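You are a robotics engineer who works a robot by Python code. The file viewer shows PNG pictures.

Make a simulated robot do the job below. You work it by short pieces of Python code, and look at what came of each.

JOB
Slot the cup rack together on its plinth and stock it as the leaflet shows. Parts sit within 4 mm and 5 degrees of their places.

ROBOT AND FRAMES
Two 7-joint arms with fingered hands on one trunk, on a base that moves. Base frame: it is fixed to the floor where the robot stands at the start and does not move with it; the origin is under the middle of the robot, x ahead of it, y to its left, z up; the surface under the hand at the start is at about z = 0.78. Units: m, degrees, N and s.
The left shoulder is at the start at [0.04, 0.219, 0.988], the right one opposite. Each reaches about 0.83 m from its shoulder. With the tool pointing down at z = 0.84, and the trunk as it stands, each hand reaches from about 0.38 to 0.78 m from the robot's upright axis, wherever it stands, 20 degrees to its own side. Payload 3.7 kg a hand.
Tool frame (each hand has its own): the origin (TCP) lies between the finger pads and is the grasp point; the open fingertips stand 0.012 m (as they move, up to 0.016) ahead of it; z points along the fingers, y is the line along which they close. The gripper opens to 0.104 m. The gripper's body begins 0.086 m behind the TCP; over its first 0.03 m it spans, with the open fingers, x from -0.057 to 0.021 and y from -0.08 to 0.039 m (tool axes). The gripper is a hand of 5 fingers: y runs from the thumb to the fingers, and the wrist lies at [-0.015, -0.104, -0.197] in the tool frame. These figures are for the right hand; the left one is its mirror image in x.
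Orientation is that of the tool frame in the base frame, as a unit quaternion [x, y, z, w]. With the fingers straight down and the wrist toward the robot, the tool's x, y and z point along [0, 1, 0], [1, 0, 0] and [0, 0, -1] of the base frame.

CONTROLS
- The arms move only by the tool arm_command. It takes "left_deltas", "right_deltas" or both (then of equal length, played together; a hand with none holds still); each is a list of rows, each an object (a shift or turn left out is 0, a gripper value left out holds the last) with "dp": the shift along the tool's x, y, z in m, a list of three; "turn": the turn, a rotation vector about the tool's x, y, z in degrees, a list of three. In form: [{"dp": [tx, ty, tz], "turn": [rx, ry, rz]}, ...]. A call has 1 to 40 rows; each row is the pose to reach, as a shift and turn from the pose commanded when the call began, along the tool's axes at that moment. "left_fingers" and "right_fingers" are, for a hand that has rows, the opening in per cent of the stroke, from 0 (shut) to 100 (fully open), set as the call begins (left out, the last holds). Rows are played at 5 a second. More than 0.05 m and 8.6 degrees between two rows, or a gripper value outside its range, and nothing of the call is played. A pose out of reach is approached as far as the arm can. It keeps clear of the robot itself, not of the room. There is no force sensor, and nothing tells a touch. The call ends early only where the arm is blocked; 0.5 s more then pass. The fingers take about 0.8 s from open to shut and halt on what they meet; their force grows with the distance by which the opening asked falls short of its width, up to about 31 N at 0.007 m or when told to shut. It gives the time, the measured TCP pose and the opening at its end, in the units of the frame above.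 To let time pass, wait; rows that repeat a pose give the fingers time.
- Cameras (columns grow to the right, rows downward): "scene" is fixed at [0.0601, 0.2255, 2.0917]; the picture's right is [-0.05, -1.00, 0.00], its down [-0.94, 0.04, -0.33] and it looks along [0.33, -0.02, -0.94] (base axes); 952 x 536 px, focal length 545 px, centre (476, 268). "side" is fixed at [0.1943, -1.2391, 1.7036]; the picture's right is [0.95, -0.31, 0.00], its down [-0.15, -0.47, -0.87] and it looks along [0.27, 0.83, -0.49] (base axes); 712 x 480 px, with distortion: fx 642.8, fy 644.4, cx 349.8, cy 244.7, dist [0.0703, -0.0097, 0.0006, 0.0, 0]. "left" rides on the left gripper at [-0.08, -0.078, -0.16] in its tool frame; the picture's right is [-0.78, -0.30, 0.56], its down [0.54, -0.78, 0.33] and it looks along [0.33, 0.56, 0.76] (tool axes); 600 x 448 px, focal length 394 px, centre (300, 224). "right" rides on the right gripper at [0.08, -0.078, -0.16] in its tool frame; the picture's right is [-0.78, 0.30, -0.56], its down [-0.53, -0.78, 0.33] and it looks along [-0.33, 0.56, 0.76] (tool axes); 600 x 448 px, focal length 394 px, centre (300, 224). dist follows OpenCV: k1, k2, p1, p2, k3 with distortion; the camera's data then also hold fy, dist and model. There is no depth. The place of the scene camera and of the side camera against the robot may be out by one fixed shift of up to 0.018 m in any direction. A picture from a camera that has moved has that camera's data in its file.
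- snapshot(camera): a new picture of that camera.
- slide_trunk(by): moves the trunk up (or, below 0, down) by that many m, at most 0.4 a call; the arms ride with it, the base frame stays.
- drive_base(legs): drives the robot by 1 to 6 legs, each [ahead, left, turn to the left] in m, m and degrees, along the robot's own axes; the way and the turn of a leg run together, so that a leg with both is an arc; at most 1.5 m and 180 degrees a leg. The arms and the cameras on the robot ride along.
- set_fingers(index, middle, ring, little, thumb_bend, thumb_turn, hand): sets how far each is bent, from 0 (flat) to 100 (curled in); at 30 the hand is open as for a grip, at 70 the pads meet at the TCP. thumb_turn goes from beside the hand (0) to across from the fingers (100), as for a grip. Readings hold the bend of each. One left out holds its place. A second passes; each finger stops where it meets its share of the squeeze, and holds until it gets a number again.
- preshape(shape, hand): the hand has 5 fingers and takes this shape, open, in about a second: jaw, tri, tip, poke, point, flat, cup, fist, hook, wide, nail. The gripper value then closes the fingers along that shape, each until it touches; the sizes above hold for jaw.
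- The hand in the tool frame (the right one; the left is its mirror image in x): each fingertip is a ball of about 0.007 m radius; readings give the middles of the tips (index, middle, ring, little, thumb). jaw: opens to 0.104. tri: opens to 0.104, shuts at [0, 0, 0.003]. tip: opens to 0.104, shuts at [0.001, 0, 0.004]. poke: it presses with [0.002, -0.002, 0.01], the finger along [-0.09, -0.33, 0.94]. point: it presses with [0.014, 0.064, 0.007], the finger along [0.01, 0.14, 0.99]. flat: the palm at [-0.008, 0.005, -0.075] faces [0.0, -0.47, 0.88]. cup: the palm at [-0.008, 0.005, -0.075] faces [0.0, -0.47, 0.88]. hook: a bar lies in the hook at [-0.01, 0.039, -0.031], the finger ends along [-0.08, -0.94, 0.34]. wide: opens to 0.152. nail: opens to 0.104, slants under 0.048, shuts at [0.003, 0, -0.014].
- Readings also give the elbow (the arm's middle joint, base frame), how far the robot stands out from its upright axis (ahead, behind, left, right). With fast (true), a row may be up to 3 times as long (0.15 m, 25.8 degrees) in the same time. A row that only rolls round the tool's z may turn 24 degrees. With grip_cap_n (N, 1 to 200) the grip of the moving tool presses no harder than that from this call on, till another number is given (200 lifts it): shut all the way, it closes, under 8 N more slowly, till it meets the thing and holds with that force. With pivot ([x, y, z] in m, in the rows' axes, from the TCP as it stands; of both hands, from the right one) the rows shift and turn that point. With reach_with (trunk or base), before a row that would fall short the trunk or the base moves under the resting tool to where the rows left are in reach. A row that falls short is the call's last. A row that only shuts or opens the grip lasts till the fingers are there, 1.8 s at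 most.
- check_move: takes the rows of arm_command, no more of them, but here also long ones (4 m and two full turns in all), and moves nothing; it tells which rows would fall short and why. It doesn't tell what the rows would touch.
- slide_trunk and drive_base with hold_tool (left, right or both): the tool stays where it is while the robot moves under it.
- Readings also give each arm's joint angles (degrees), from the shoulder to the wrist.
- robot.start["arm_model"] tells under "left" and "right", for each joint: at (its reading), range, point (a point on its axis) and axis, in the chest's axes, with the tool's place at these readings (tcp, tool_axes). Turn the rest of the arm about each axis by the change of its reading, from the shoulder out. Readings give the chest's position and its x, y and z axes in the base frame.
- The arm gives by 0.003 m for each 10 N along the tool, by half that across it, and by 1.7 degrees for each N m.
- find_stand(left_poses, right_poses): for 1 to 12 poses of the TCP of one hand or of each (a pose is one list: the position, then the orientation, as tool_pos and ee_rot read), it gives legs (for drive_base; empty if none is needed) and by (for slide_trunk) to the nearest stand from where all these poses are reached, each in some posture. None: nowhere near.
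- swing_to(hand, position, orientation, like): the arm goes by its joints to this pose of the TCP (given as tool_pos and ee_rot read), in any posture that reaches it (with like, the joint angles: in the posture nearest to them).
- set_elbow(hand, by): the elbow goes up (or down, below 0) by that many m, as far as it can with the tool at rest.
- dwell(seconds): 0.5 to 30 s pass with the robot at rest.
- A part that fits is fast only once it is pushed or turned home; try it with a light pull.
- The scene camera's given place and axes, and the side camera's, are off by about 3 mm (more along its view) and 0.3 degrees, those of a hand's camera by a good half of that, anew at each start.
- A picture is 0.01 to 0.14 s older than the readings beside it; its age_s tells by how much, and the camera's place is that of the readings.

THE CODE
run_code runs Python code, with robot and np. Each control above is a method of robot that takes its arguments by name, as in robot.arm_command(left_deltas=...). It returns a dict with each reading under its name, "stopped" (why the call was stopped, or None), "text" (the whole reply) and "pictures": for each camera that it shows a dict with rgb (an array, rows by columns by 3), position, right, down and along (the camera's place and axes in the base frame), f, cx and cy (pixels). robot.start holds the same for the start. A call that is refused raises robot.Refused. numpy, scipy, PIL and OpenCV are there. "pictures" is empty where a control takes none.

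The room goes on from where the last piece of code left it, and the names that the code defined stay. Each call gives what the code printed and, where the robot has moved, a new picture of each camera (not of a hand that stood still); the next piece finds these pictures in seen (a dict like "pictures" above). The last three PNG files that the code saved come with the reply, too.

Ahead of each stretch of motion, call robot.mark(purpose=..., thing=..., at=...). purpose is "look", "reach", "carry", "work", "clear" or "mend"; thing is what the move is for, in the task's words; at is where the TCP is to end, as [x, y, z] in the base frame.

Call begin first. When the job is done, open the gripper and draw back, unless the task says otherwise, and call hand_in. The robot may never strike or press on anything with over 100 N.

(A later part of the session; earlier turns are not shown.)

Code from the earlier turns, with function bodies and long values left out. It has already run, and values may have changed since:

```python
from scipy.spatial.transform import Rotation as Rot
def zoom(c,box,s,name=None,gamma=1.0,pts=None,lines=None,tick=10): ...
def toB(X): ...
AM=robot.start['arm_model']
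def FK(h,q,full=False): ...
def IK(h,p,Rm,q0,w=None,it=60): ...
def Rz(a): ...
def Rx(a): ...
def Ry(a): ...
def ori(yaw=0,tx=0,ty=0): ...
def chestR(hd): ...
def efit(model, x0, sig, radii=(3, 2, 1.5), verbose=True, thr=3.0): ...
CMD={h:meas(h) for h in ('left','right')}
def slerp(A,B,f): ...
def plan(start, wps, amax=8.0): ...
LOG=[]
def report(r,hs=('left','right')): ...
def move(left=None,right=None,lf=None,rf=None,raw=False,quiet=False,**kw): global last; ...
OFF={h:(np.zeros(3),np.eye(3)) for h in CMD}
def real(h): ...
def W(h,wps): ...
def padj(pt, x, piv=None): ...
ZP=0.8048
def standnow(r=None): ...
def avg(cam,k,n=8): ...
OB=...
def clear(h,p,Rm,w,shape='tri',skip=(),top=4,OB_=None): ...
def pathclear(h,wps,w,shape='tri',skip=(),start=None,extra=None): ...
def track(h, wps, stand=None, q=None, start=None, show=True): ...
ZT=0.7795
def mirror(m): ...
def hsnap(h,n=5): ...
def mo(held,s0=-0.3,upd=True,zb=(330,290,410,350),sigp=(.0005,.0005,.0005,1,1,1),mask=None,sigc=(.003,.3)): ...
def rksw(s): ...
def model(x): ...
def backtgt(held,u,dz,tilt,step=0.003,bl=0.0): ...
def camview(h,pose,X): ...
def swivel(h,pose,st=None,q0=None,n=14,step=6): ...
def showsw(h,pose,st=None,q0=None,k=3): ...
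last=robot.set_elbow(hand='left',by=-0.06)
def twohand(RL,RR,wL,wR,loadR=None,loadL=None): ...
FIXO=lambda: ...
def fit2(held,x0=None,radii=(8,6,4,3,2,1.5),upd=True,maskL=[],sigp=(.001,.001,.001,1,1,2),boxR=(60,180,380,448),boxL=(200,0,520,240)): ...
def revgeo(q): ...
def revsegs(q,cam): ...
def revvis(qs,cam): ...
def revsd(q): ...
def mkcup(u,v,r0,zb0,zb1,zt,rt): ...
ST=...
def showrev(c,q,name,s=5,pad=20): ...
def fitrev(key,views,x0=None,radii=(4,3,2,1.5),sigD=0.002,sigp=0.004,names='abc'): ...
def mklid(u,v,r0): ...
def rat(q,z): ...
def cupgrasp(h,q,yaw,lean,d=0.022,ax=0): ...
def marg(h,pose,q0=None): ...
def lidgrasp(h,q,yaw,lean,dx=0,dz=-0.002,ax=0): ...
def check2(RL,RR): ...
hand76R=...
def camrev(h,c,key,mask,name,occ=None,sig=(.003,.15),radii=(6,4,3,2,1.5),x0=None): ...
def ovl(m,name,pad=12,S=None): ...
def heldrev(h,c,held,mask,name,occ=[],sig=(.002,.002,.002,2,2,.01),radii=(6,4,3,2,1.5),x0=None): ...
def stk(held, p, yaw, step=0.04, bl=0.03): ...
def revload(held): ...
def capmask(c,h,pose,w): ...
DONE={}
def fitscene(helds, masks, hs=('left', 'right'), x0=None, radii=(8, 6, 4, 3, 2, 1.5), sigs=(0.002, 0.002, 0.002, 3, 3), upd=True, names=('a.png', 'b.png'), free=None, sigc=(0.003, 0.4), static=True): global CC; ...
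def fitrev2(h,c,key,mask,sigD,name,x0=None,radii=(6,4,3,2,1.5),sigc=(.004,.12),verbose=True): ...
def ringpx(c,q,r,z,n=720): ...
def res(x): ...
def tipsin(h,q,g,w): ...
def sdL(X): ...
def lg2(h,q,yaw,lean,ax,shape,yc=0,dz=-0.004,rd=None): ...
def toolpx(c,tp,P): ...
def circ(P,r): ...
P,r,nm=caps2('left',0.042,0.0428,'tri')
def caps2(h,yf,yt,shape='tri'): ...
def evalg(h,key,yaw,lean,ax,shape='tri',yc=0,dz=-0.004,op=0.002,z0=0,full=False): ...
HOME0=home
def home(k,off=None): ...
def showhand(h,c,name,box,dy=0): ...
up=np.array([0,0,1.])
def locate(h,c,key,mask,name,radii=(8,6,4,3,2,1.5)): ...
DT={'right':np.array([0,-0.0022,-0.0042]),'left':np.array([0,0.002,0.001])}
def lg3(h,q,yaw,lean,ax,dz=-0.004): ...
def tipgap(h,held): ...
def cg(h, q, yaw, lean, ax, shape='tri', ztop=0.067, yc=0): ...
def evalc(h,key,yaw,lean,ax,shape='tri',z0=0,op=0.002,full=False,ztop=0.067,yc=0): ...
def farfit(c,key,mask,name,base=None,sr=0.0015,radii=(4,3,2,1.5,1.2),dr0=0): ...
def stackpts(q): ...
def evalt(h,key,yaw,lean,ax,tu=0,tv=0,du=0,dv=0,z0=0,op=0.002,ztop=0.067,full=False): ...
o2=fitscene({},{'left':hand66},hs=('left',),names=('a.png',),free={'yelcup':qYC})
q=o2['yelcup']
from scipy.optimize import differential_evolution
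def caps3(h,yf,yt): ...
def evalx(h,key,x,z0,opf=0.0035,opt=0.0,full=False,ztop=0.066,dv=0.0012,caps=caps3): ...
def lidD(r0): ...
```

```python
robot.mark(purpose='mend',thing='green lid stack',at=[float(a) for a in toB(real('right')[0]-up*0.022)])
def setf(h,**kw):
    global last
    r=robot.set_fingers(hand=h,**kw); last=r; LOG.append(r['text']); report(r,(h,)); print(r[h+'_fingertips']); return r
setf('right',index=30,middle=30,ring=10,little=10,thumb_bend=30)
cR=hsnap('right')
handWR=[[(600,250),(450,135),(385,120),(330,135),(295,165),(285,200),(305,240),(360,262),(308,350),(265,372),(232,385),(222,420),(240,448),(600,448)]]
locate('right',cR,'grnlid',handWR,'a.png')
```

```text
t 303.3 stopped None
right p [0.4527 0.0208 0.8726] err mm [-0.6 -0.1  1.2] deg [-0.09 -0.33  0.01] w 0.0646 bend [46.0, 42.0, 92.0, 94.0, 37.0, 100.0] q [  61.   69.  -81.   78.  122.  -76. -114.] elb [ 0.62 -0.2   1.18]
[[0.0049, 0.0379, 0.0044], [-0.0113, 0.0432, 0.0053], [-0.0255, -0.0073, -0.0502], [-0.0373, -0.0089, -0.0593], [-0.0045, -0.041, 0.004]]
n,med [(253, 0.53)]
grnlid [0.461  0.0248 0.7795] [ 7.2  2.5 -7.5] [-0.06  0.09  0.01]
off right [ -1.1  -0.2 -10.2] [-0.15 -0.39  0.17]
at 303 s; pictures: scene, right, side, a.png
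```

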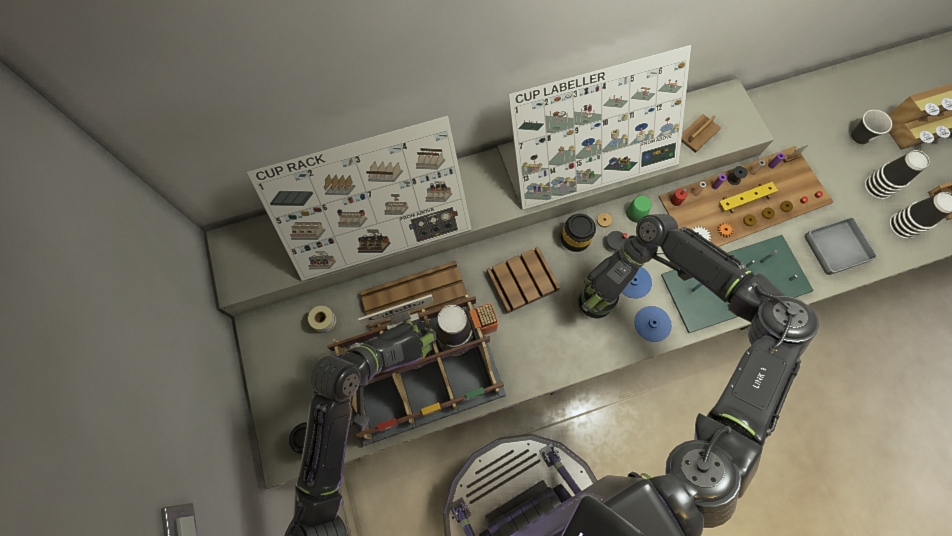

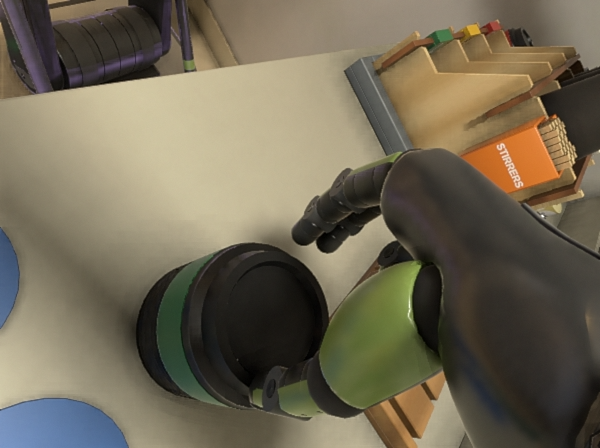

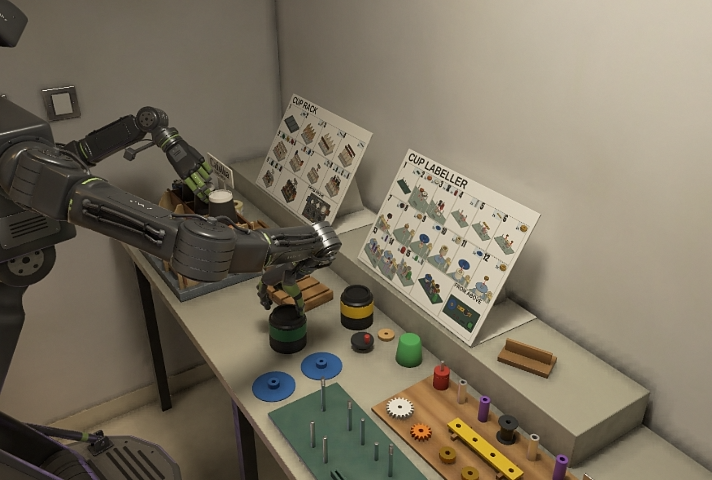

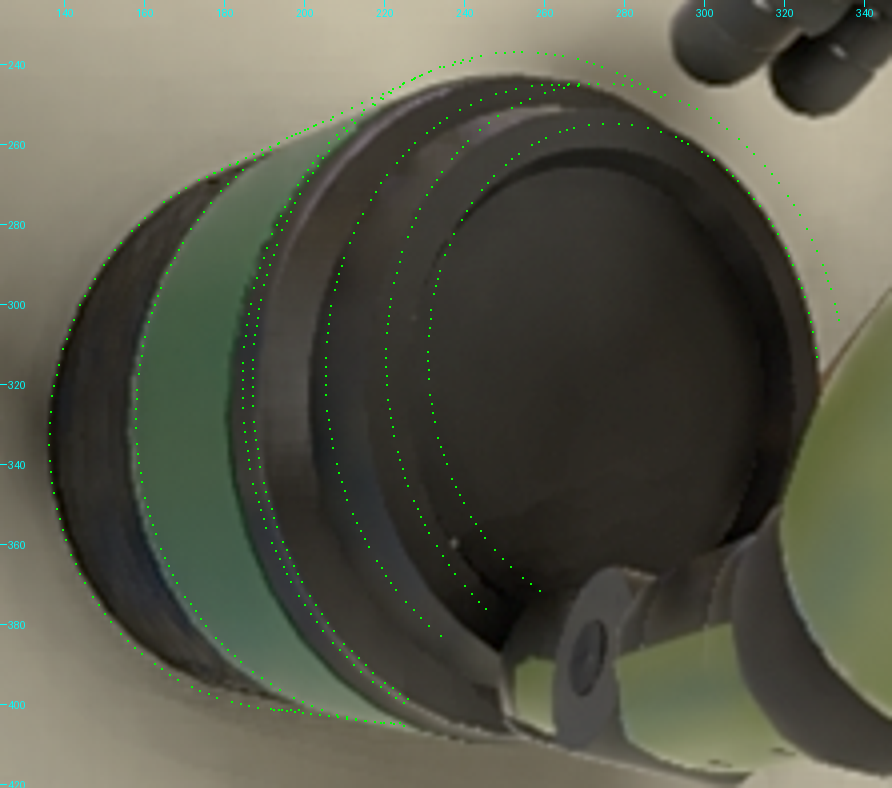

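```python
print(last['text'])
OFF['right']=(np.array([-0.0009,0,-0.0029]),Rot.from_rotvec(np.radians([-0.1,-0.42,0.17])).as_matrix())
cR=hsnap('right')
def freefit(h,c,q0,mask,name,radii=(6,4,3,2,1.5),x0=None,sig=(.004,.004,.0007,1.5,1.5,.01)):
    def model(x):
        q=padj(q0,x,(0,0,0)); return [(c,revsegs(q,c),[],mask,revvis([q],c))]
    x,sdv=efit(model,np.zeros(6) if x0 is None else np.array(x0,float),list(sig),radii=radii); q=padj(q0,x,(0,0,0))
    print('bottom',np.round(q['p'],4),'axis',np.round(np.degrees(q['R'][:2,2]),2))
    if name: ovl(model(x)[0],name)
    return q
handMR=[[(600,250),(450,135),(385,135),(330,160),(288,215),(290,245),(340,260),(360,262),(308,350),(265,360),(245,380),(245,415),(340,428),(425,365),(460,448),(600,448)]]
for du,dv in ((0.008,0.004),(0.005,0.004),(0.011,0.004),(0.008,0.008)):
    q=freefit('right',cR,dict(ST['grnlid'],p=np.array([0.4538+du,0.0223+dv,ZT])),handMR,'a.png')
cL=hsnap('left'); zoom(cL,(215,0,345,75),8,'b.png',gamma=0.6)
```

```text
t: 303.3
left_tool_pos: [0.3051, 0.3629, 0.973]
left_ee_rot: [0.961, 0.058, 0.271, -0.007]
left_gripper_width: 0.0646
left_shape: tri
left_bend: [45.0, 45.0, 95.0, 96.0, 45.0, 99.0]
left_fingertips: [[-0.009, 0.0382, 0.0047], [0.0075, 0.039, 0.0031], [0.0255, -0.0077, -0.0563], [0.0364, -0.0093, -0.0616], [0.0005, -0.0404, 0.0031]]
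left_joint angles: [42.5, 28.1, -36.7, 98.3, 75.3, -74.6, -77.8]
left_elbow: [-0.0652, 0.5065, 1.0333]
right_tool_pos: [0.4105, -0.0828, 0.8726]
right_ee_rot: [-0.393, 0.918, 0.02, 0.05]
right_gripper_width: 0.0646
right_shape: fingers
right_bend: [46.0, 42.0, 92.0, 94.0, 37.0, 100.0]
right_fingertips: [[0.0049, 0.0379, 0.0044], [-0.0113, 0.0432, 0.0053], [-0.0255, -0.0073, -0.0502], [-0.0373, -0.0089, -0.0593], [-0.0045, -0.041, 0.004]]
right_joint angles: [60.7, 69.1, -80.6, 78.1, 122.0, -75.5, -114.1]
right_elbow: [0.2438, -0.3041, 1.1751]
trunk travel left (down, up): [-0.472, -0.001]
robot x, y, heading: [-0.1247, 0.0806, 27.0]
stands out: [0.539, 0.286, 0.434, 0.571]
chest position: [-0.12, 0.0792, 1.2352]
chest axes: [[0.8923, 0.4515, -0.0023], [-0.4515, 0.8923, 0.0011], [0.0025, 0.0, 1.0]]
n,med [(431, 0.22)]
bottom [0.4591 0.0253 0.7807] axis [1.68 1.3 ]
n,med [(431, 0.22)]
bottom [0.4591 0.0253 0.7807] axis [1.69 1.3 ]
n,med [(246, 0.56)]
bottom [0.4629 0.0258 0.7804] axis [ 2.52 -1.09]
n,med [(431, 0.22)]
bottom [0.4591 0.0253 0.7807] axis [1.68 1.3 ]
at 303 s; pictures: a.png, b.png
```

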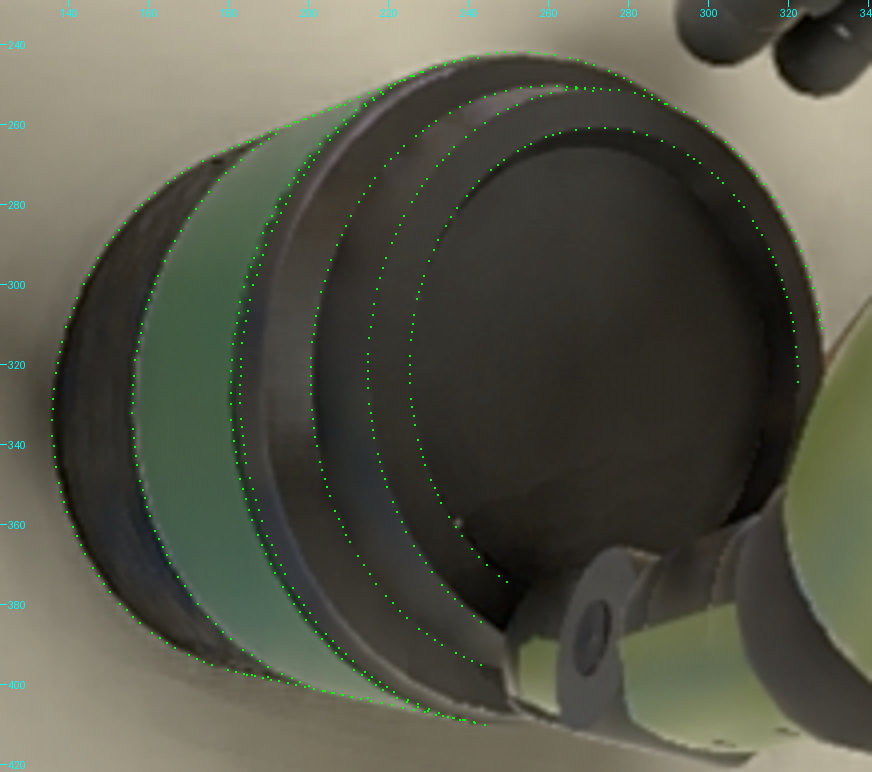

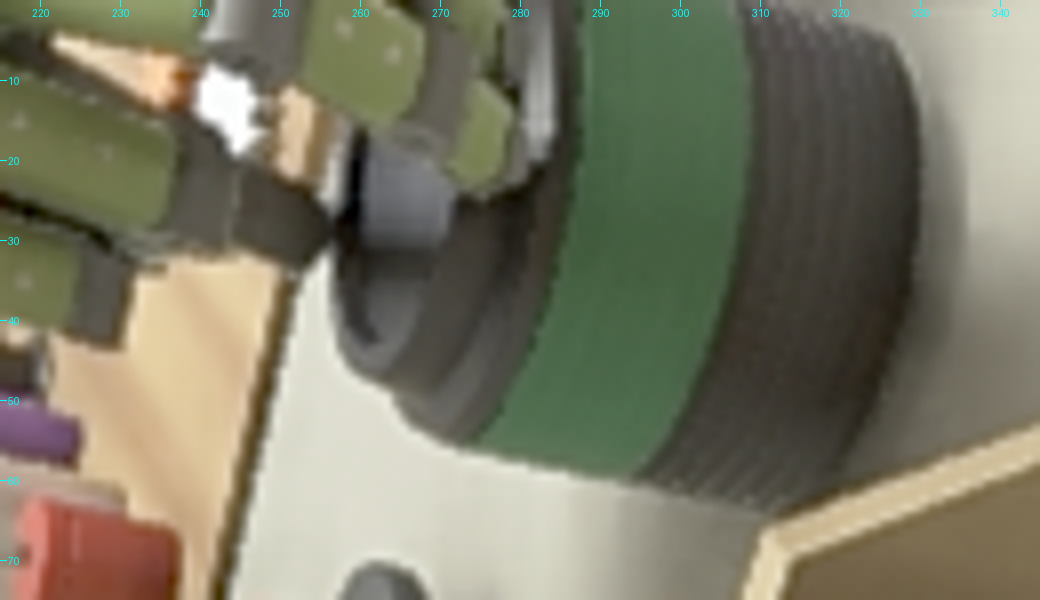

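```python
qGt=q
def G(h,key,yaw,lean,ax,at=None): return cg(h,at or ST[key],yaw,lean,ax,'tri',0.066)[:2]
for yaw in (0,-20,-40,-60):
    print('L pick',yaw,[marg('left',G('left','redlid',yaw,l,-2)) for l in (2,8)],clear('left',*G('left','redlid',yaw,3,-2),0.09,skip=('redlid',),top=2))
for yaw in (-125,-130,-135):
    print('L place',yaw,[marg('left',G('left','redlid',yaw,l,-2,HOME0('redlid'))) for l in (2,8)])
for yaw in (70,90,110,130):
    print('R pick red',yaw,[marg('right',G('right','redlid',yaw,l,-2)) for l in (2,8)],clear('right',*G('right','redlid',yaw,3,-2),0.09,skip=('redlid',),top=2))
print('R place red',[marg('right',G('right','redlid',130,l,-2,HOME0('redlid'))) for l in (2,8)])
for yaw in (30,50,70):
    print('R pick yel',yaw,[marg('right',G('right','yellid',yaw,l,-2)) for l in (4,8)],clear('right',*G('right','yellid',yaw,4,-2),0.1,skip=('yellid',),top=3))
```

```text
L pick 0 [(39, [-0.3, -0.45, 1.01]), (36, [-0.29, -0.45, 1.0])] [(53.7, 'table', 'i3'), (69.9, 'blue', 'i1')]
L pick -20 [(45, [-0.33, -0.44, 1.04]), (41, [-0.32, -0.45, 1.04])] [(53.7, 'table', 'i3'), (55.1, 'wall', 'wrist')]
L pick -40 [(51, [-0.34, -0.42, 1.05]), (48, [-0.34, -0.44, 1.05])] [(26.4, 'wall', 'wrist'), (51.2, 'blue', 'm1')]
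L pick -60 [(41, [-0.33, -0.39, 1.06]), (47, [-0.34, -0.41, 1.06])] [(5.4, 'wall', 'wrist'), (48.9, 'blue', 'm1')]
L place -125 [(14, [-0.27, -0.26, 1.06]), (18, [-0.28, -0.28, 1.05])]
L place -130 [(12, [-0.26, -0.26, 1.06]), (16, [-0.27, -0.27, 1.05])]
L place -135 [(10, [-0.26, -0.25, 1.06]), (13, [-0.27, -0.27, 1.06])]
R pick red 70 [None, None] [(52.3, 'rack', 't2'), (53.7, 'table', 'i3')]
R pick red 90 [None, None] [(53.7, 'table', 'i3'), (54.7, 'rack', 't2')]
R pick red 110 [None, None] [(45.8, 'blue', 'wrist'), (53.7, 'table', 'i3')]
R pick red 130 [None, None] [(42.9, 'blue', 'wrist'), (53.7, 'table', 'i3')]
R place red [(14, [0.23, -0.09, 1.13]), (19, [0.26, -0.09, 1.12])]
R pick yel 30 [(51, [0.57, -0.15, 1.17]), (49, [0.58, -0.15, 1.17])] [(7.5, 'ledge', 'm2'), (10.2, 'leaf2', 'm2'), (13.5, 'leaflets', 'm2')]
R pick yel 50 [(45, [0.56, -0.14, 1.15]), (49, [0.57, -0.14, 1.15])] [(19.3, 'ledge', 'm2'), (22.3, 'leaf2', 'm2'), (25.3, 'leaflets', 'm2')]
R pick yel 70 [(21, [0.5, -0.1, 1.14]), (34, [0.53, -0.12, 1.14])] [(27.3, 'leaf2', 'l1'), (31.1, 'ledge', 'l1'), (34.6, 'leaflets', 'l1')]
at 303 s; pictures: none, as the robot has not moved
```

```python
def cgc(h,q,yaw,lean,ax,ztop=0.066,yc=-0.0007):
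    p,Rm=cg(h,q,yaw,lean,ax,'tri',ztop,yc)[:2]; return p-Rm@DT[h],Rm
gR=cgc('left',ST['redlid'],-5,4,-2.5)
pL,RL_=real('left')
wl=[(pL+[-0.002,-0.004,0.05],RL_,0.025,0.012),(pL+[-0.1,-0.05,0.065],slerp(RL_,gR[1],0.4),0.04,0.04),(np.r_[gR[0][:2]+[0.04,0],1.0],slerp(RL_,gR[1],0.9),0.04,0.04),(gR[0]+up*0.08,gR[1],0.035,0.02),(gR[0]+up*0.05,gR[1],0.02,0)]
pathclear('left',wl,0.09); track('left',wl)
qs=np.array(last['left_joint angles']); 
for p_,R_ in plan(real('left'),wl)[::2]:
    m=marg('left',(p_,R_),qs); print(np.round(p_,3),m)
ST['grnlid']=dict(ST['grnlid'],p=np.array([0.4591,0.0253,ZT])); OB['grnlid']=revsd(ST['grnlid'])
gG=cgc('right',ST['grnlid'],122,8,-2.5,yc=-0.003)
print(np.round(gG[0]-real('right')[0],4))
```

```text
18 rows [(9.0, 'grncup', 'm2', 0), (16.1, 'yelcup', 'i3', 0), (17.3, 'redcup', 't3', 0), (20.7, 'sign', 'l1', 0), (32.0, 'redlid', 'i3', 17), (38.9, 'rack', 'i3', 0)]
left q [  9.  52.  -9. 110.  47. -70.   5.] err 0.0 margin 23 elbow [-0.33 -0.44  1.04] min u -0.344 min z 1.042
[-0.004  0.044  0.992] (39, [-0.25, -0.26, 1.04])
[-0.02   0.034  1.027] (36, [-0.26, -0.26, 1.05])
[-0.058  0.017  1.033] (33, [-0.29, -0.29, 1.05])
[-0.098 -0.002  1.036] (28, [-0.31, -0.32, 1.06])
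[-0.139 -0.019  1.029] (24, [-0.32, -0.35, 1.06])
[-0.181 -0.037  1.017] (23, [-0.34, -0.38, 1.06])
[-0.225 -0.055  1.002] (23, [-0.34, -0.41, 1.07])
[-0.266 -0.062  0.953] (28, [-0.34, -0.43, 1.06])
[-0.28  -0.062  0.912] (33, [-0.33, -0.44, 1.04])
[ 0.0022  0.0018 -0.0266]
at 303 s; pictures: none, as the robot has not moved
```

```python
def elbtrack(h,wps,q=None,start=None,every=2):
    s,hd=standnow(); Rc=chestR(hd); pc=np.array([s[0],s[1],last['chest position'][2]]); q=np.array(last[h+'_joint angles'] if q is None else q); rg=np.array(AM[h]['range']); out=[]
    for p,Rm in plan(start or real(h),wps):
        q,e=IK(h,Rc.T@(p-pc),Rc.T@Rm,q,it=20); out.append(np.r_[Rc@FK(h,q,True)[2][3]+pc,np.minimum(q-rg[:,0],rg[:,1]-q).min()])
    for o_ in out[::every]+[out[-1]]: print('  ',np.round(o_,3).tolist())
    return q
gR=cgc('left',ST['redlid'],12,4,-2.5)
wl=[(pL+[-0.002,-0.004,0.045],RL_,0.025,0.012),(np.array([-0.06,-0.035,1.02]),slerp(RL_,gR[1],0.45),0.04,0.04),(np.array([-0.17,-0.08,0.99]),slerp(RL_,gR[1],0.9),0.04,0.04),(gR[0]+[0.02,-0.004,0.095],gR[1],0.035,0.02),(gR[0]+up*0.05,gR[1],0.02,0)]
pathclear('left',wl,0.09); qq_=elbtrack('left',wl); print(np.round(qq_))
# the way back, with the lids
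gP=cgc('left',HOME0('redlid'),-130,4,-2.5)
wb=[(gR[0]+up*0.07,gR[1],0.03,0.03),(np.array([-0.21,-0.08,1.01]),Rz(-10)@gR[1],0.04,0.04),(np.array([-0.11,-0.08,1.02]),Rz(-75)@gR[1],0.04,0.03),(gP[0]+[0,-0.01,0.13],gP[1],0.03,0.01),(gP[0],gP[1],0.02,0)]
qq_=elbtrack('left',wb,q=qq_,start=gR); print(np.round(qq_),AM['left']['range'])
```

```text
21 rows [(9.1, 'grncup', 'm2', 0), (16.1, 'yelcup', 'i3', 0), (17.3, 'redcup', 't3', 0), (20.8, 'sign', 'l1', 0), (32.0, 'redlid', 'i3', 20), (38.9, 'rack', 'i3', 0)]
   [-0.251, -0.262, 1.043, 38.731]
   [-0.263, -0.27, 1.048, 37.827]
   [-0.276, -0.296, 1.039, 28.331]
   [-0.284, -0.317, 1.032, 20.409]
   [-0.289, -0.335, 1.026, 14.581]
   [-0.292, -0.353, 1.022, 11.361]
   [-0.295, -0.368, 1.018, 10.17]
   [-0.299, -0.386, 1.016, 11.627]
   [-0.306, -0.41, 1.019, 19.732]
   [-0.306, -0.423, 1.017, 26.337]
   [-0.303, -0.432, 1.013, 30.729]
   [-0.303, -0.432, 1.013, 30.729]
[  9.  44.  -7. 113.  32. -79.  21.]
   [-0.294, -0.44, 1.004, 33.831]
   [-0.308, -0.426, 1.019, 27.657]
   [-0.316, -0.401, 1.031, 18.35]
   [-0.319, -0.385, 1.04, 16.033]
   [-0.32, -0.375, 1.043, 17.445]
   [-0.317, -0.36, 1.046, 20.138]
   [-0.311, -0.342, 1.048, 20.297]
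   [-0.304, -0.322, 1.052, 17.207]
   [-0.296, -0.3, 1.057, 12.524]
   [-0.285, -0.278, 1.064, 6.594]
   [-0.273, -0.256, 1.072, 0.312]
   [-0.271, -0.249, 1.079, 0.258]
   [-0.268, -0.256, 1.067, 3.528]
   [-0.263, -0.262, 1.055, 6.942]
   [-0.257, -0.265, 1.047, 9.878]
   [-0.257, -0.265, 1.047, 9.878]
[  45.   29.  -44.   78.   83. -105. -105.] [[-66.0, 170.0], [-23.0, 147.0], [-147.0, 147.0], [2.0, 144.0], [-164.0, 164.0], [-115.0, 115.0], [-172.0, 172.0]]
at 303 s; pictures: none, as the robot has not moved
```

```python
wr=[(real('right')[0]+up*0.01,real('right')[1],0.004,0)]
if check2(plan(CMD['left'],W('left',wl)),plan(CMD['right'],W('right',wr))):
    robot.mark(purpose='reach',thing='red lid stack (left hand); the right hand lifts off the green lid stack',at=[float(a) for a in toB(wl[-1][0])])
    move(left=W('left',wl),right=W('right',wr),lf=86,grip_cap_n=200)
    cR=hsnap('right'); q=freefit('right',cR,ST['grnlid'],handMR,'a.png')
    cL=hsnap('left')
    handWL=mirror(hand76R)
    qq,cc=fitrev2('left',cL,'redlid',handWL,dict(r0=.001,z1=.001,z2=.001,z3=.001,z4=.001,rd0=.001,rd1=.001,zt=.0007,ri=.001),'b.png',radii=(8,6,4,3,2,1.5),sigc=(.003,.12))
```

```text
every row is in reach
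rows 21
t 308.1 stopped None
left p [-0.2787 -0.0613  0.8935] err mm [-1.4 -1.8 -1. ] deg [-0.06 -0.12 -0.09] w 0.0886 bend [36.0, 36.0, 95.0, 96.0, 36.0, 98.0] q [  8.  43.  -5. 113.  32. -80.  19.] elb [-0.3  -0.43  1.01]
right p [0.4525 0.021  0.8834] err mm [-0.8  0.2  2. ] deg [-0.09 -0.33  0.12] w 0.1024 bend [31.0, 30.0, 10.0, 12.0, 31.0, 100.0] q [  62.   70.  -80.   79.  122.  -77. -113.] elb [ 0.62 -0.2   1.18]
n,med [(444, 0.22)]
bottom [0.46   0.0258 0.7793] axis [0.17 0.08]
n,med [(425, 0.15)]
[ 1.4  1.3 -0.6] [-0.17 -0.06 -0.01] {'r0': 34.3, 'z1': 32.8, 'z2': 65.0, 'z3': 65.1, 'z4': 71.9, 'rd0': 28.1, 'rd1': 26.1, 'zt': 81.7, 'ri': 21.0}
at 308 s; pictures: scene, right, left, side, a.png, b.png
```

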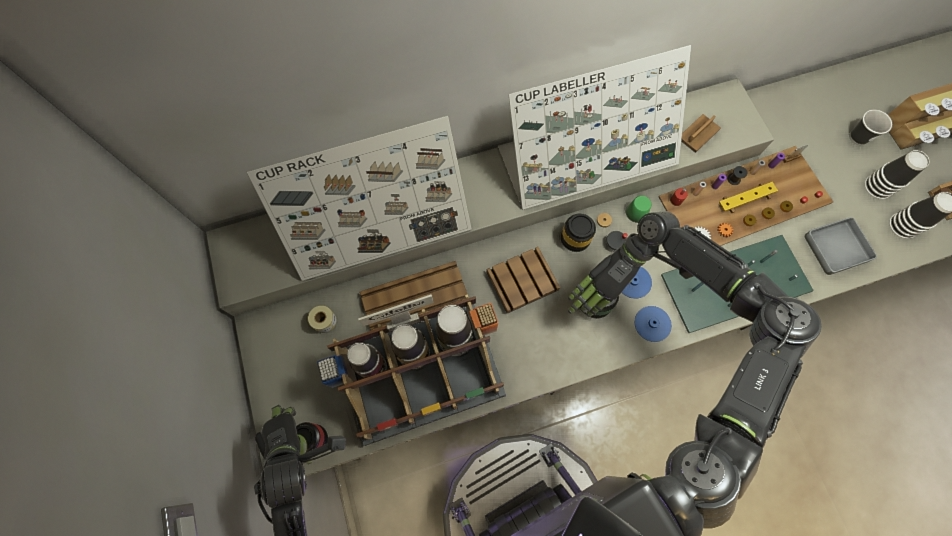

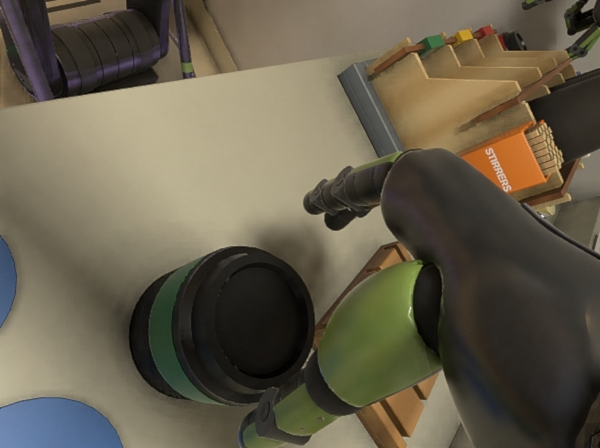

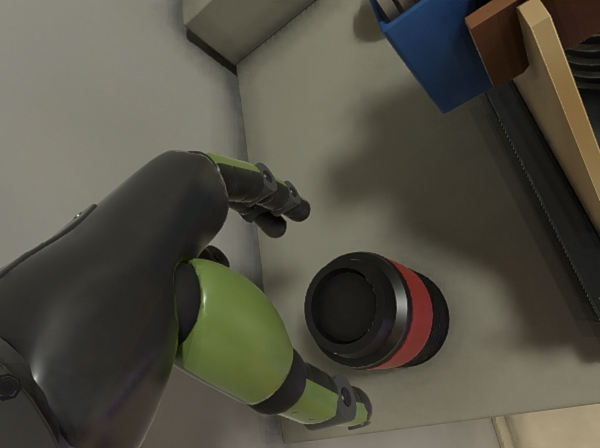

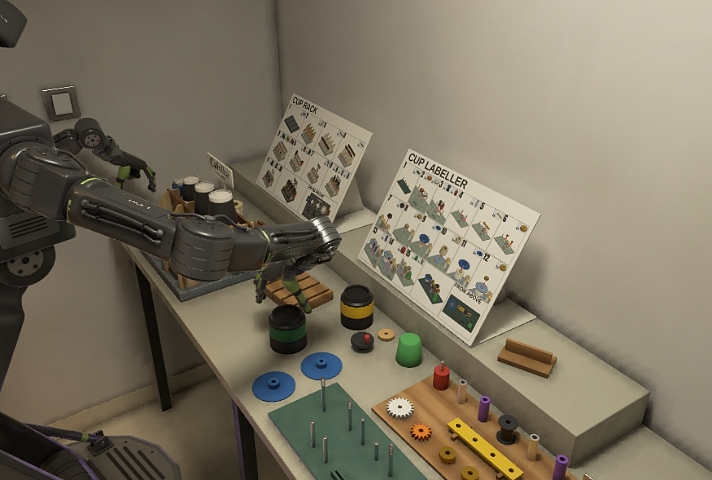

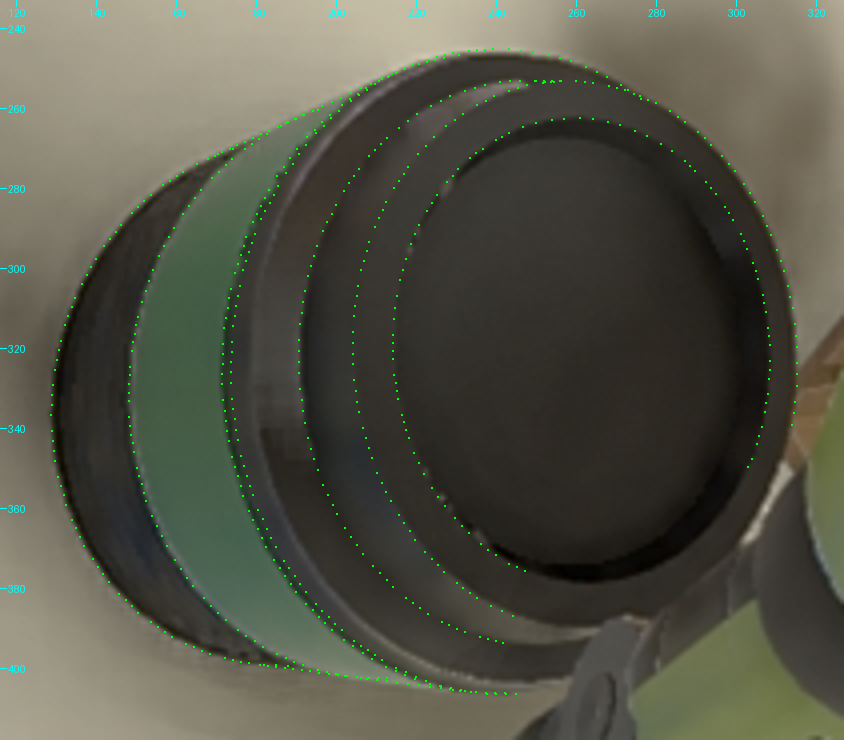

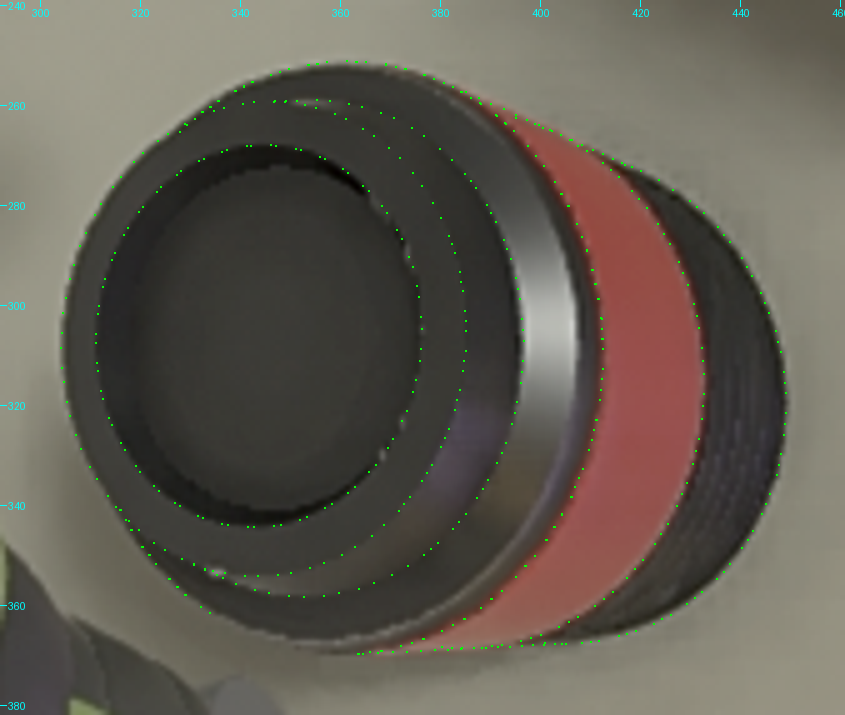

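```python
print(last['right_fingertips'],last['right_bend'])
ST['grnlid']=dict(ST['grnlid'],p=np.r_[q['p'][:2],ZT]); OB['grnlid']=revsd(ST['grnlid'])
qq['D']['z3']=0.0665
for k in qq['D']: qq['D'][k]*=0.995
ST['redlid']=qq; OB['redlid']=revsd(qq)
HRL,_=camrev('left',cL,'redlid',handWL,None,radii=(3,2,1.5))
showhand('left',cL,'a.png',(240,170,400,448)); showhand('right',cR,'b.png',(200,170,400,448))
cS=avg('scene','sc',6); zoom(cS,(555,245,655,335),9,'c.png',gamma=0.7)
```

```text
[[0.0066, 0.0575, 0.0034], [-0.0112, 0.0601, 0.0042], [-0.0306, 0.086, -0.0131], [-0.0502, 0.0691, -0.0298], [-0.0048, -0.0595, 0.0019]] [31.0, 30.0, 10.0, 12.0, 31.0, 100.0]
n,med [(419, 0.17)]
left redlid [ 0.8  1.6 -1.8] [-0.19 -0.09 -0.02] [0.3 0.4 0.2]
off left [-1.4 -1.   1.1] [-0.07 -0.18  0.43]
at 308 s; pictures: a.png, b.png, c.png
```

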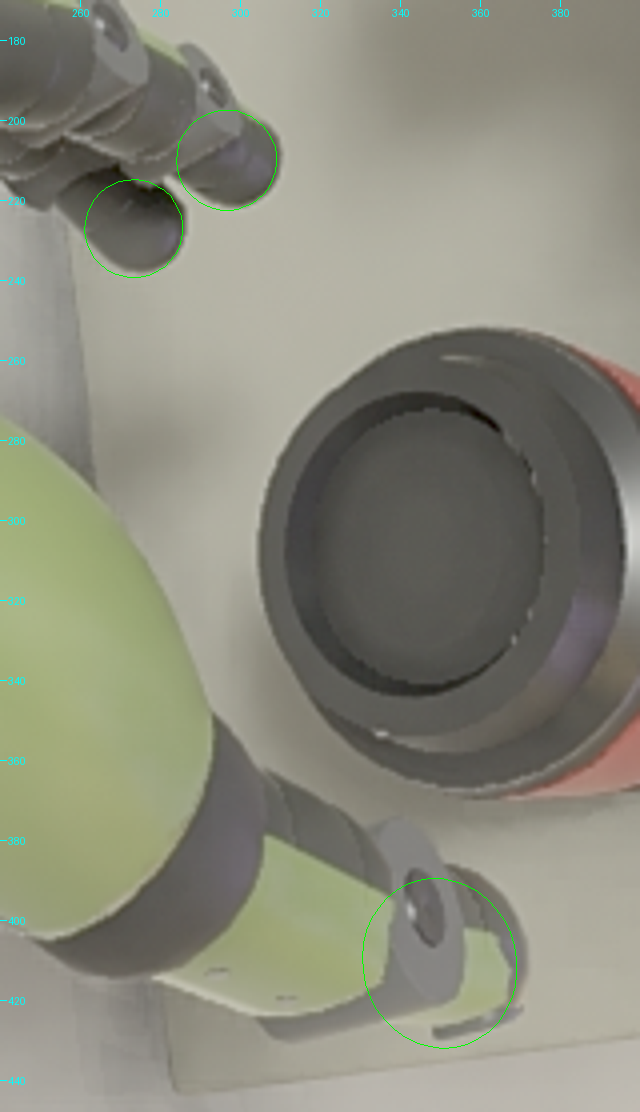

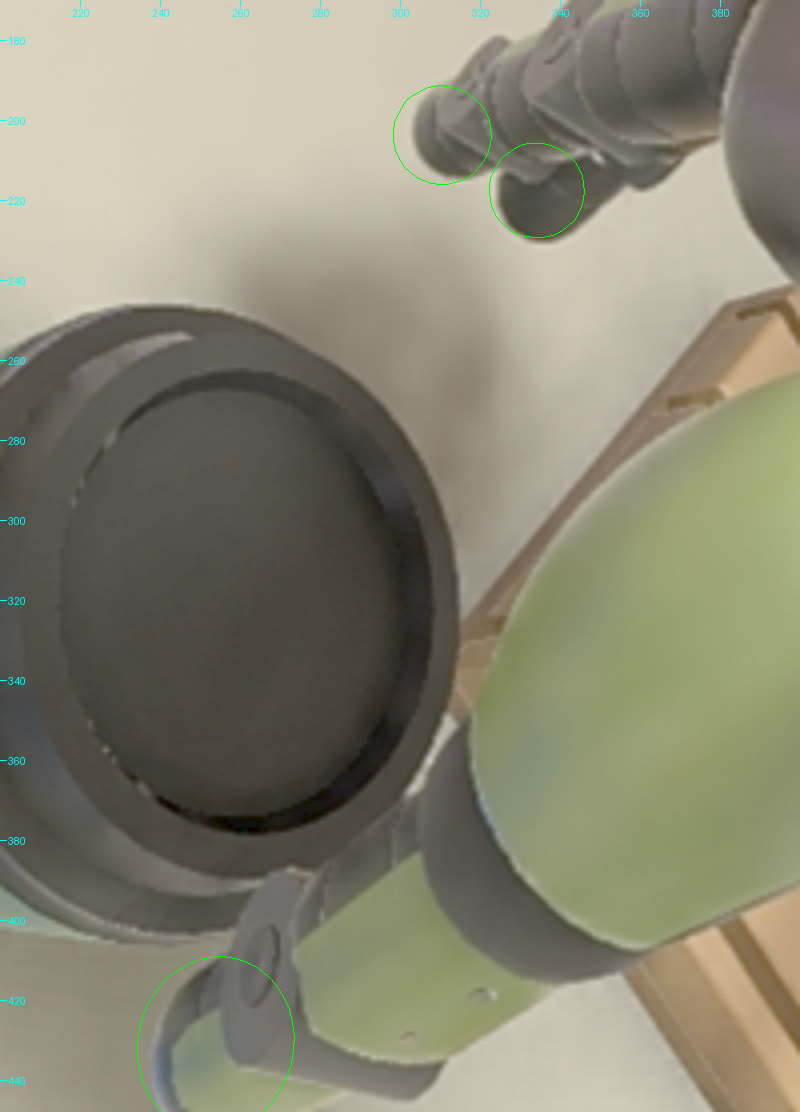

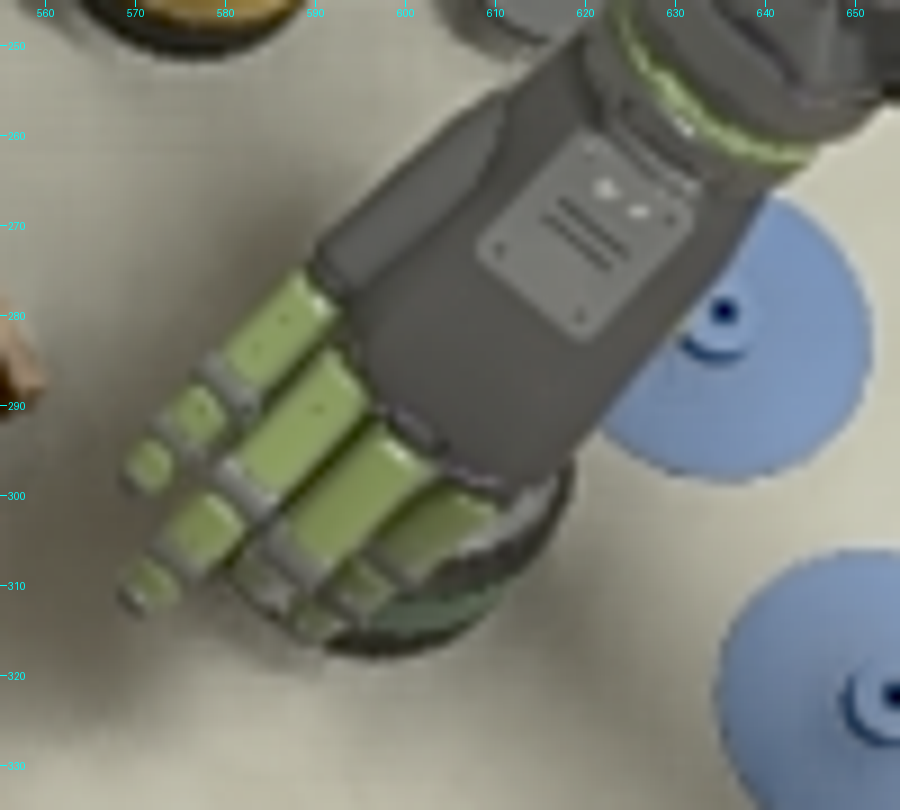

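```python
DT['left']=np.array([0,0.0016,0.0015]); XC=-0.0034
def caps4(h,yf,yt):
    wf=2*(yf-0.007); wt=2*(yt-0.008); C=[]; nm=[]
    def fing(n,x0,x1,dy):
        f=wf/0.104
        M=(x0,0.026+dy*0.3,-0.068); P=((x0*2+x1)/3,0.024+0.030*f+dy+0.004,-0.033+0.003*f); D=((x0+2*x1)/3,yf+0.009*(1-f)+dy*0.8,-0.011); T=(x1,yf,0.004)
        C.extend([(M,P,0.009,0.009),(P,D,0.008,0.008),(D,T,0.0072,0.007)]); nm.extend([n+'1',n+'2',n+'3'])
    fing('i',0.013,0.0063,0); fing('m',-0.009,-0.0112,0.006)
    for n,M,T in (('r',(-0.029,0.024,-0.068),(-0.0306,0.086,-0.013)),('l',(-0.047,0.02,-0.074),(-0.050,0.069,-0.030))):
        M=np.array(M);T=np.array(T); P=M+(T-M)*[.5,.55,.42]; D=M+(T-M)*[.8,.83,.72]; C.extend([(M,P,0.01,0.01),(P,D,0.009,0.009),(D,T,0.008,0.007)]); nm.extend([n+'1',n+'2',n+'3'])
    f=wt/0.104; B=(0.002,-0.027,-0.088); M=(-0.001,-0.029-0.021*f,-0.05); I=(-0.0035,-0.0168-0.043*f,-0.016); T=(-0.0045,-yt,0.003)
    C.extend([(B,M,0.017,0.0125),(M,I,0.011,0.0098),(I,T,0.009,0.008)]); nm+=['t1','t2','t3']
    for x in (0.008,-0.017,-0.043): C.append(((x,0.024,-0.074),(x*0.8-0.003,-0.04,-0.112),0.015,0.015)); nm.append('palm')
    C.append(((-0.016,-0.045,-0.118),(-0.015,-0.104,-0.197),0.037,0.037)); C.append(((0.08,-0.078,-0.162),(0.085,-0.087,-0.174),0.02,0.02)); C.append(((0.07,-0.085,-0.18),(0,-0.08,-0.16),0.012,0.012)); nm+=['wrist','cam','camarm']
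    t=np.linspace(0,1,7)[:,None]; P=np.concatenate([np.array(c[0])*(1-t)+np.array(c[1])*t for c in C]); r=np.concatenate([np.linspace(c[2],c[3],7) for c in C])
    if h=='left': P[:,0]*=-1
    return P,r,np.repeat(nm,7)
def cg(h,q,yaw,lean,ax,shape='tri',ztop=0.066,yc=0):
    Rm=Rz(yaw)@Ry(lean if h=='left' else -lean)@Rx(ax)@ori(0); r0=q['D']['r0']-0.0005; ca=np.cos(np.radians(ax)); m=np.array([-1 if h=='left' else 1,1,1])
    yf=yc+np.sqrt((r0+0.007)**2-0.009**2)/ca; yt=(r0+0.008)/ca-yc
    T=np.array([[0.0063,yf,0.0037],[-0.0112,yf,0.0042],[-0.0045,-yt,0.003]])*m
    c=np.array([XC,yc,0.0035])*m; zs=((T-c)@Rm.T)[:,2]; p=q['p']+[0,0,ztop-zs.max()]-Rm@c
    return p,Rm,yf,yt,zs+ztop-zs.max()
BEST={}
for h,key,yr,tr,dv in (('right','grnlid',(120,142),(-2,0),0.0012),('right','yellid',(120,142),(-2,0),0),('left','redlid',(-142,-120),(0,2),0)):
    for z0 in (0,0.003,0.006):
        s=differential_evolution(lambda x:-evalx(h,key,x,z0,caps=caps4,dv=dv),[yr,(3,20),(-4,2),tr,(-0.001,0.001),(-0.005,0)],maxiter=20,popsize=7,seed=1,polish=False,tol=0); BEST[key,z0]=s.x
        print(key,z0,np.round(s.x*[1,1,1,1,1000,1000],1),evalx(h,key,s.x,z0,full=True,caps=caps4,dv=dv))
```

```text
grnlid 0 [130.4   5.5   0.   -2.   -1.   -4.9] ([(1.5, 't2'), (1.6, 'm3'), (2.3, 't3'), (2.7, 'i3'), (2.7, 't1'), (3.0, 'wrist'), (7.9, 'palm')], [64.3, 65.5, 66.0], 2.1)
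grnlid 0.003 [131.2   6.   -1.6  -1.9  -1.   -4.7] ([(1.8, 'm3'), (1.8, 't2'), (1.9, 't3'), (2.6, 'i3'), (4.2, 't1'), (5.2, 'wrist'), (11.0, 'palm')], [61.4, 62.8, 66.0], 2.2)
grnlid 0.006 [129.7   4.6  -2.8  -1.9  -1.   -5. ] ([(2.2, 't2'), (2.7, 'm3'), (2.9, 't3'), (4.1, 'i3'), (4.6, 'wrist'), (6.1, 't1'), (10.7, 'palm')], [59.8, 60.7, 66.0], 2.2)
yellid 0 [132.8   5.2   0.4  -1.7  -0.6  -4.9] ([(3.0, 'i3'), (3.0, 'm3'), (3.1, 't2'), (3.4, 't1'), (3.9, 't3'), (7.1, 'wrist'), (12.3, 'palm')], [64.9, 66.0, 66.0], 5.6)
yellid 0.003 [131.4   5.4  -0.7  -2.   -1.   -4.3] ([(3.8, 'm3'), (3.8, 't2'), (4.5, 'i3'), (4.6, 't3'), (5.0, 't1'), (9.2, 'wrist'), (14.3, 'palm')], [63.2, 64.4, 66.0], 4.9)
yellid 0.006 [132.    6.2  -2.2  -1.9  -0.8  -4.9] ([(4.2, 't2'), (4.4, 'm3'), (4.5, 't3'), (4.7, 'i3'), (6.9, 't1'), (12.5, 'wrist'), (14.8, 'r3')], [60.6, 62.0, 66.0], 5.1)
redlid 0 [-129.7    3.4    0.9    1.9    0.    -4.9] ([(4.3, 'i3'), (4.3, 'm3'), (4.4, 't1'), (5.3, 't2'), (6.2, 't3'), (11.9, 'wrist'), (13.0, 'i2')], [65.5, 66.0, 65.5], 10.7)
redlid 0.003 [-129.4    3.6    0.4    2.     0.8   -4.9] ([(6.2, 'm3'), (6.2, 't1'), (6.3, 'i3'), (6.3, 't2'), (7.1, 't3'), (13.9, 'wrist'), (15.9, 'i2')], [65.2, 65.8, 66.0], 9.8)
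redlid 0.006 [-130.6    4.7   -0.1    1.9    1.    -4.7] ([(6.7, 't2'), (6.8, 'i3'), (7.1, 't1'), (7.5, 't3'), (8.5, 'm3'), (13.0, 'wrist'), (17.3, 'i2')], [64.3, 65.2, 66.0], 9.6)
at 308 s; pictures: none, as the robot has not moved
```

```python
gR=cgc('left',ST['redlid'],12,4,0,ztop=0.0645,yc=-0.0037); gG=cgc('right',ST['grnlid'],122,6,-1.2,ztop=0.065,yc=-0.0037)
print(np.round(gR[0]-real('left')[0],4),np.round(gG[0]-real('right')[0],4))
def clear4(h,pose,yf,yt,OB_=None,top=4):
    P,r,nm=caps4(h,yf,yt); X=(P+DT[h])@pose[1].T+pose[0]; out=[]
    for k,f in (OB_ or OB).items():
        d=f(X)-r; i=d.argmin(); out.append((round(float(d[i])*1000,1),k,str(nm[i])))
    return sorted(out)[:top]
def path4(h,wps,yf,yt,extra=None,start=None,skip=(),top=6):
    best={}; prev=start or real(h); ps=plan(prev,wps); OB_={k:f for k,f in OB.items() if k not in skip}
    for i,(p,Rm) in enumerate(ps):
        for t in (0.5,1):
            pp=prev[0]*(1-t)+p*t; RR=slerp(prev[1],Rm,t)
            for d,k,nm in clear4(h,(pp,RR),yf,yt,OB_,30):
                if k not in best or d<best[k][0]: best[k]=(d,k,nm,i)
            if extra is not None:
                X=extra@RR.T+pp
                for k,f in OB_.items():
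                    d=round(float(f(X).min())*1000,1); kk='load-'+k
                    if kk not in best or d<best[kk][0]: best[kk]=(d,kk,'',i)
        prev=(p,Rm)
    print(h,len(ps),'rows',sorted(best.values())[:top])
wl=[(gR[0]+up*0.028,gR[1],0.012,0.005),(gR[0],gR[1],0.012,0)]; wr=[(gG[0]+up*0.027,gG[1],0.006,0.004),(gG[0],gG[1],0.01,0)]
path4('left',wl,0.045,0.055); path4('right',wr,0.058,0.0595)
robot.mark(purpose='reach',thing='red lid stack (left hand), green lid stack (right hand)',at=[float(a) for a in toB(gR[0])])
setf('left',index=40,middle=40,ring=10,little=10,thumb_bend=33)
move(left=W('left',wl),right=W('right',wr),grip_cap_n=15)
cL=hsnap('left'); cR=hsnap('right')
HRL,_=camrev('left',cL,'redlid',handWL,'a.png',radii=(4,3,2,1.5)); HGL,_=camrev('right',cR,'grnlid',handWR,'b.png',radii=(4,3,2,1.5))
for h,g in (('left',gR),('right',gG)): print(h,np.round(real(h)[1].T@(g[0]-real(h)[0])*1000,1),last[h+'_fingertips'])
print(tipgap('left',HRL),tipgap('right',HGL))
```

```text
[ 0.0016  0.0028 -0.0474] [ 0.0043 -0.001  -0.0369]
left 5 rows [(8.2, 'redlid', 'm3', 4), (55.2, 'table', 'i3', 4), (59.8, 'wall', 'l3', 0), (76.1, 'blue', 'i1', 2), (90.9, 'rack', 'palm', 3), (126.1, 'tags', 'cam', 4)]
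right 5 rows [(6.0, 'grnlid', 't3', 4), (53.1, 'table', 'i3', 4), (100.7, 'disc', 't3', 4), (101.1, 'yellid', 't3', 4), (165.8, 'orange', 'r3', 0), (183.9, 'cone', 't3', 4)]
t 310.1 stopped None
left p [-0.2797 -0.0602  0.895 ] err mm [-2.3 -0.7  0.5] deg [-0.06 -0.12 -0.09] w 0.0874 bend [40.0, 40.0, 50.0, 58.0, 33.0, 98.0] q [  8.  43.  -6. 113.  32. -80.  19.] elb [-0.3  -0.43  1.01]
[[-0.0055, 0.0455, 0.0042], [0.011, 0.0464, 0.004], [0.0277, 0.0388, -0.0105], [0.0417, 0.0302, -0.0255], [0.0007, -0.0559, 0.0037]]
rows 5
t 311.6 stopped None
left p [-0.277  -0.0589  0.8469] err mm [-1.3 -2.1 -0.2] deg [ 0.1  -0.18  0.22] w 0.0873 bend [40.0, 40.0, 31.0, 45.0, 33.0, 98.0] q [  3.  40.  -7. 110.  26. -69.  19.] elb [-0.28 -0.45  0.99]
right p [0.4565 0.0208 0.8459] err mm [-1.2  0.9  1.3] deg [-0.27 -0.07 -0.3 ] w 0.1024 bend [31.0, 30.0, 10.0, 11.0, 31.0, 100.0] q [  58.   67.  -80.   74.  121.  -75. -118.] elb [ 0.61 -0.19  1.17]
n,med [(316, 0.24)]
left redlid [0.6 0.1 0.1] [ 0.05 -0.01 -0.01] [0.3 0.4 0.2]
off left [-0.7 -0.8  1.3] [-0.02 -0.2   0.42]
n,med [(384, 0.22)]
right grnlid [-0.3  0.1 -0.5] [-0.06  0.08  0.02] [0.3 0.3 0.2]
off right [-1.4 -0.1 -3.3] [-0.16 -0.34  0.19]
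left [ 0.6 -0.1  0.2] [[-0.0055, 0.0455, 0.0042], [0.011, 0.0464, 0.004], [0.0294, 0.0594, -0.0079], [0.0441, 0.0463, -0.0222], [0.0007, -0.0559, 0.0037]]
right [ 0.1 -0.5 -0.4] [[0.0066, 0.0575, 0.0034], [-0.0112, 0.0601, 0.0042], [-0.0306, 0.086, -0.0131], [-0.0502, 0.0691, -0.0298], [-0.0048, -0.0595, 0.0019]]
[[50.2, -18.5, 16.1], [50.7, -17.2, 16.6], [52.2, -17.7, 18.1]] [[62.5, -20.9, 20.9], [64.8, -19.9, 23.2], [55.3, -16.0, 13.7]]
at 312 s; pictures: scene, right, left, side, a.png, b.png
```

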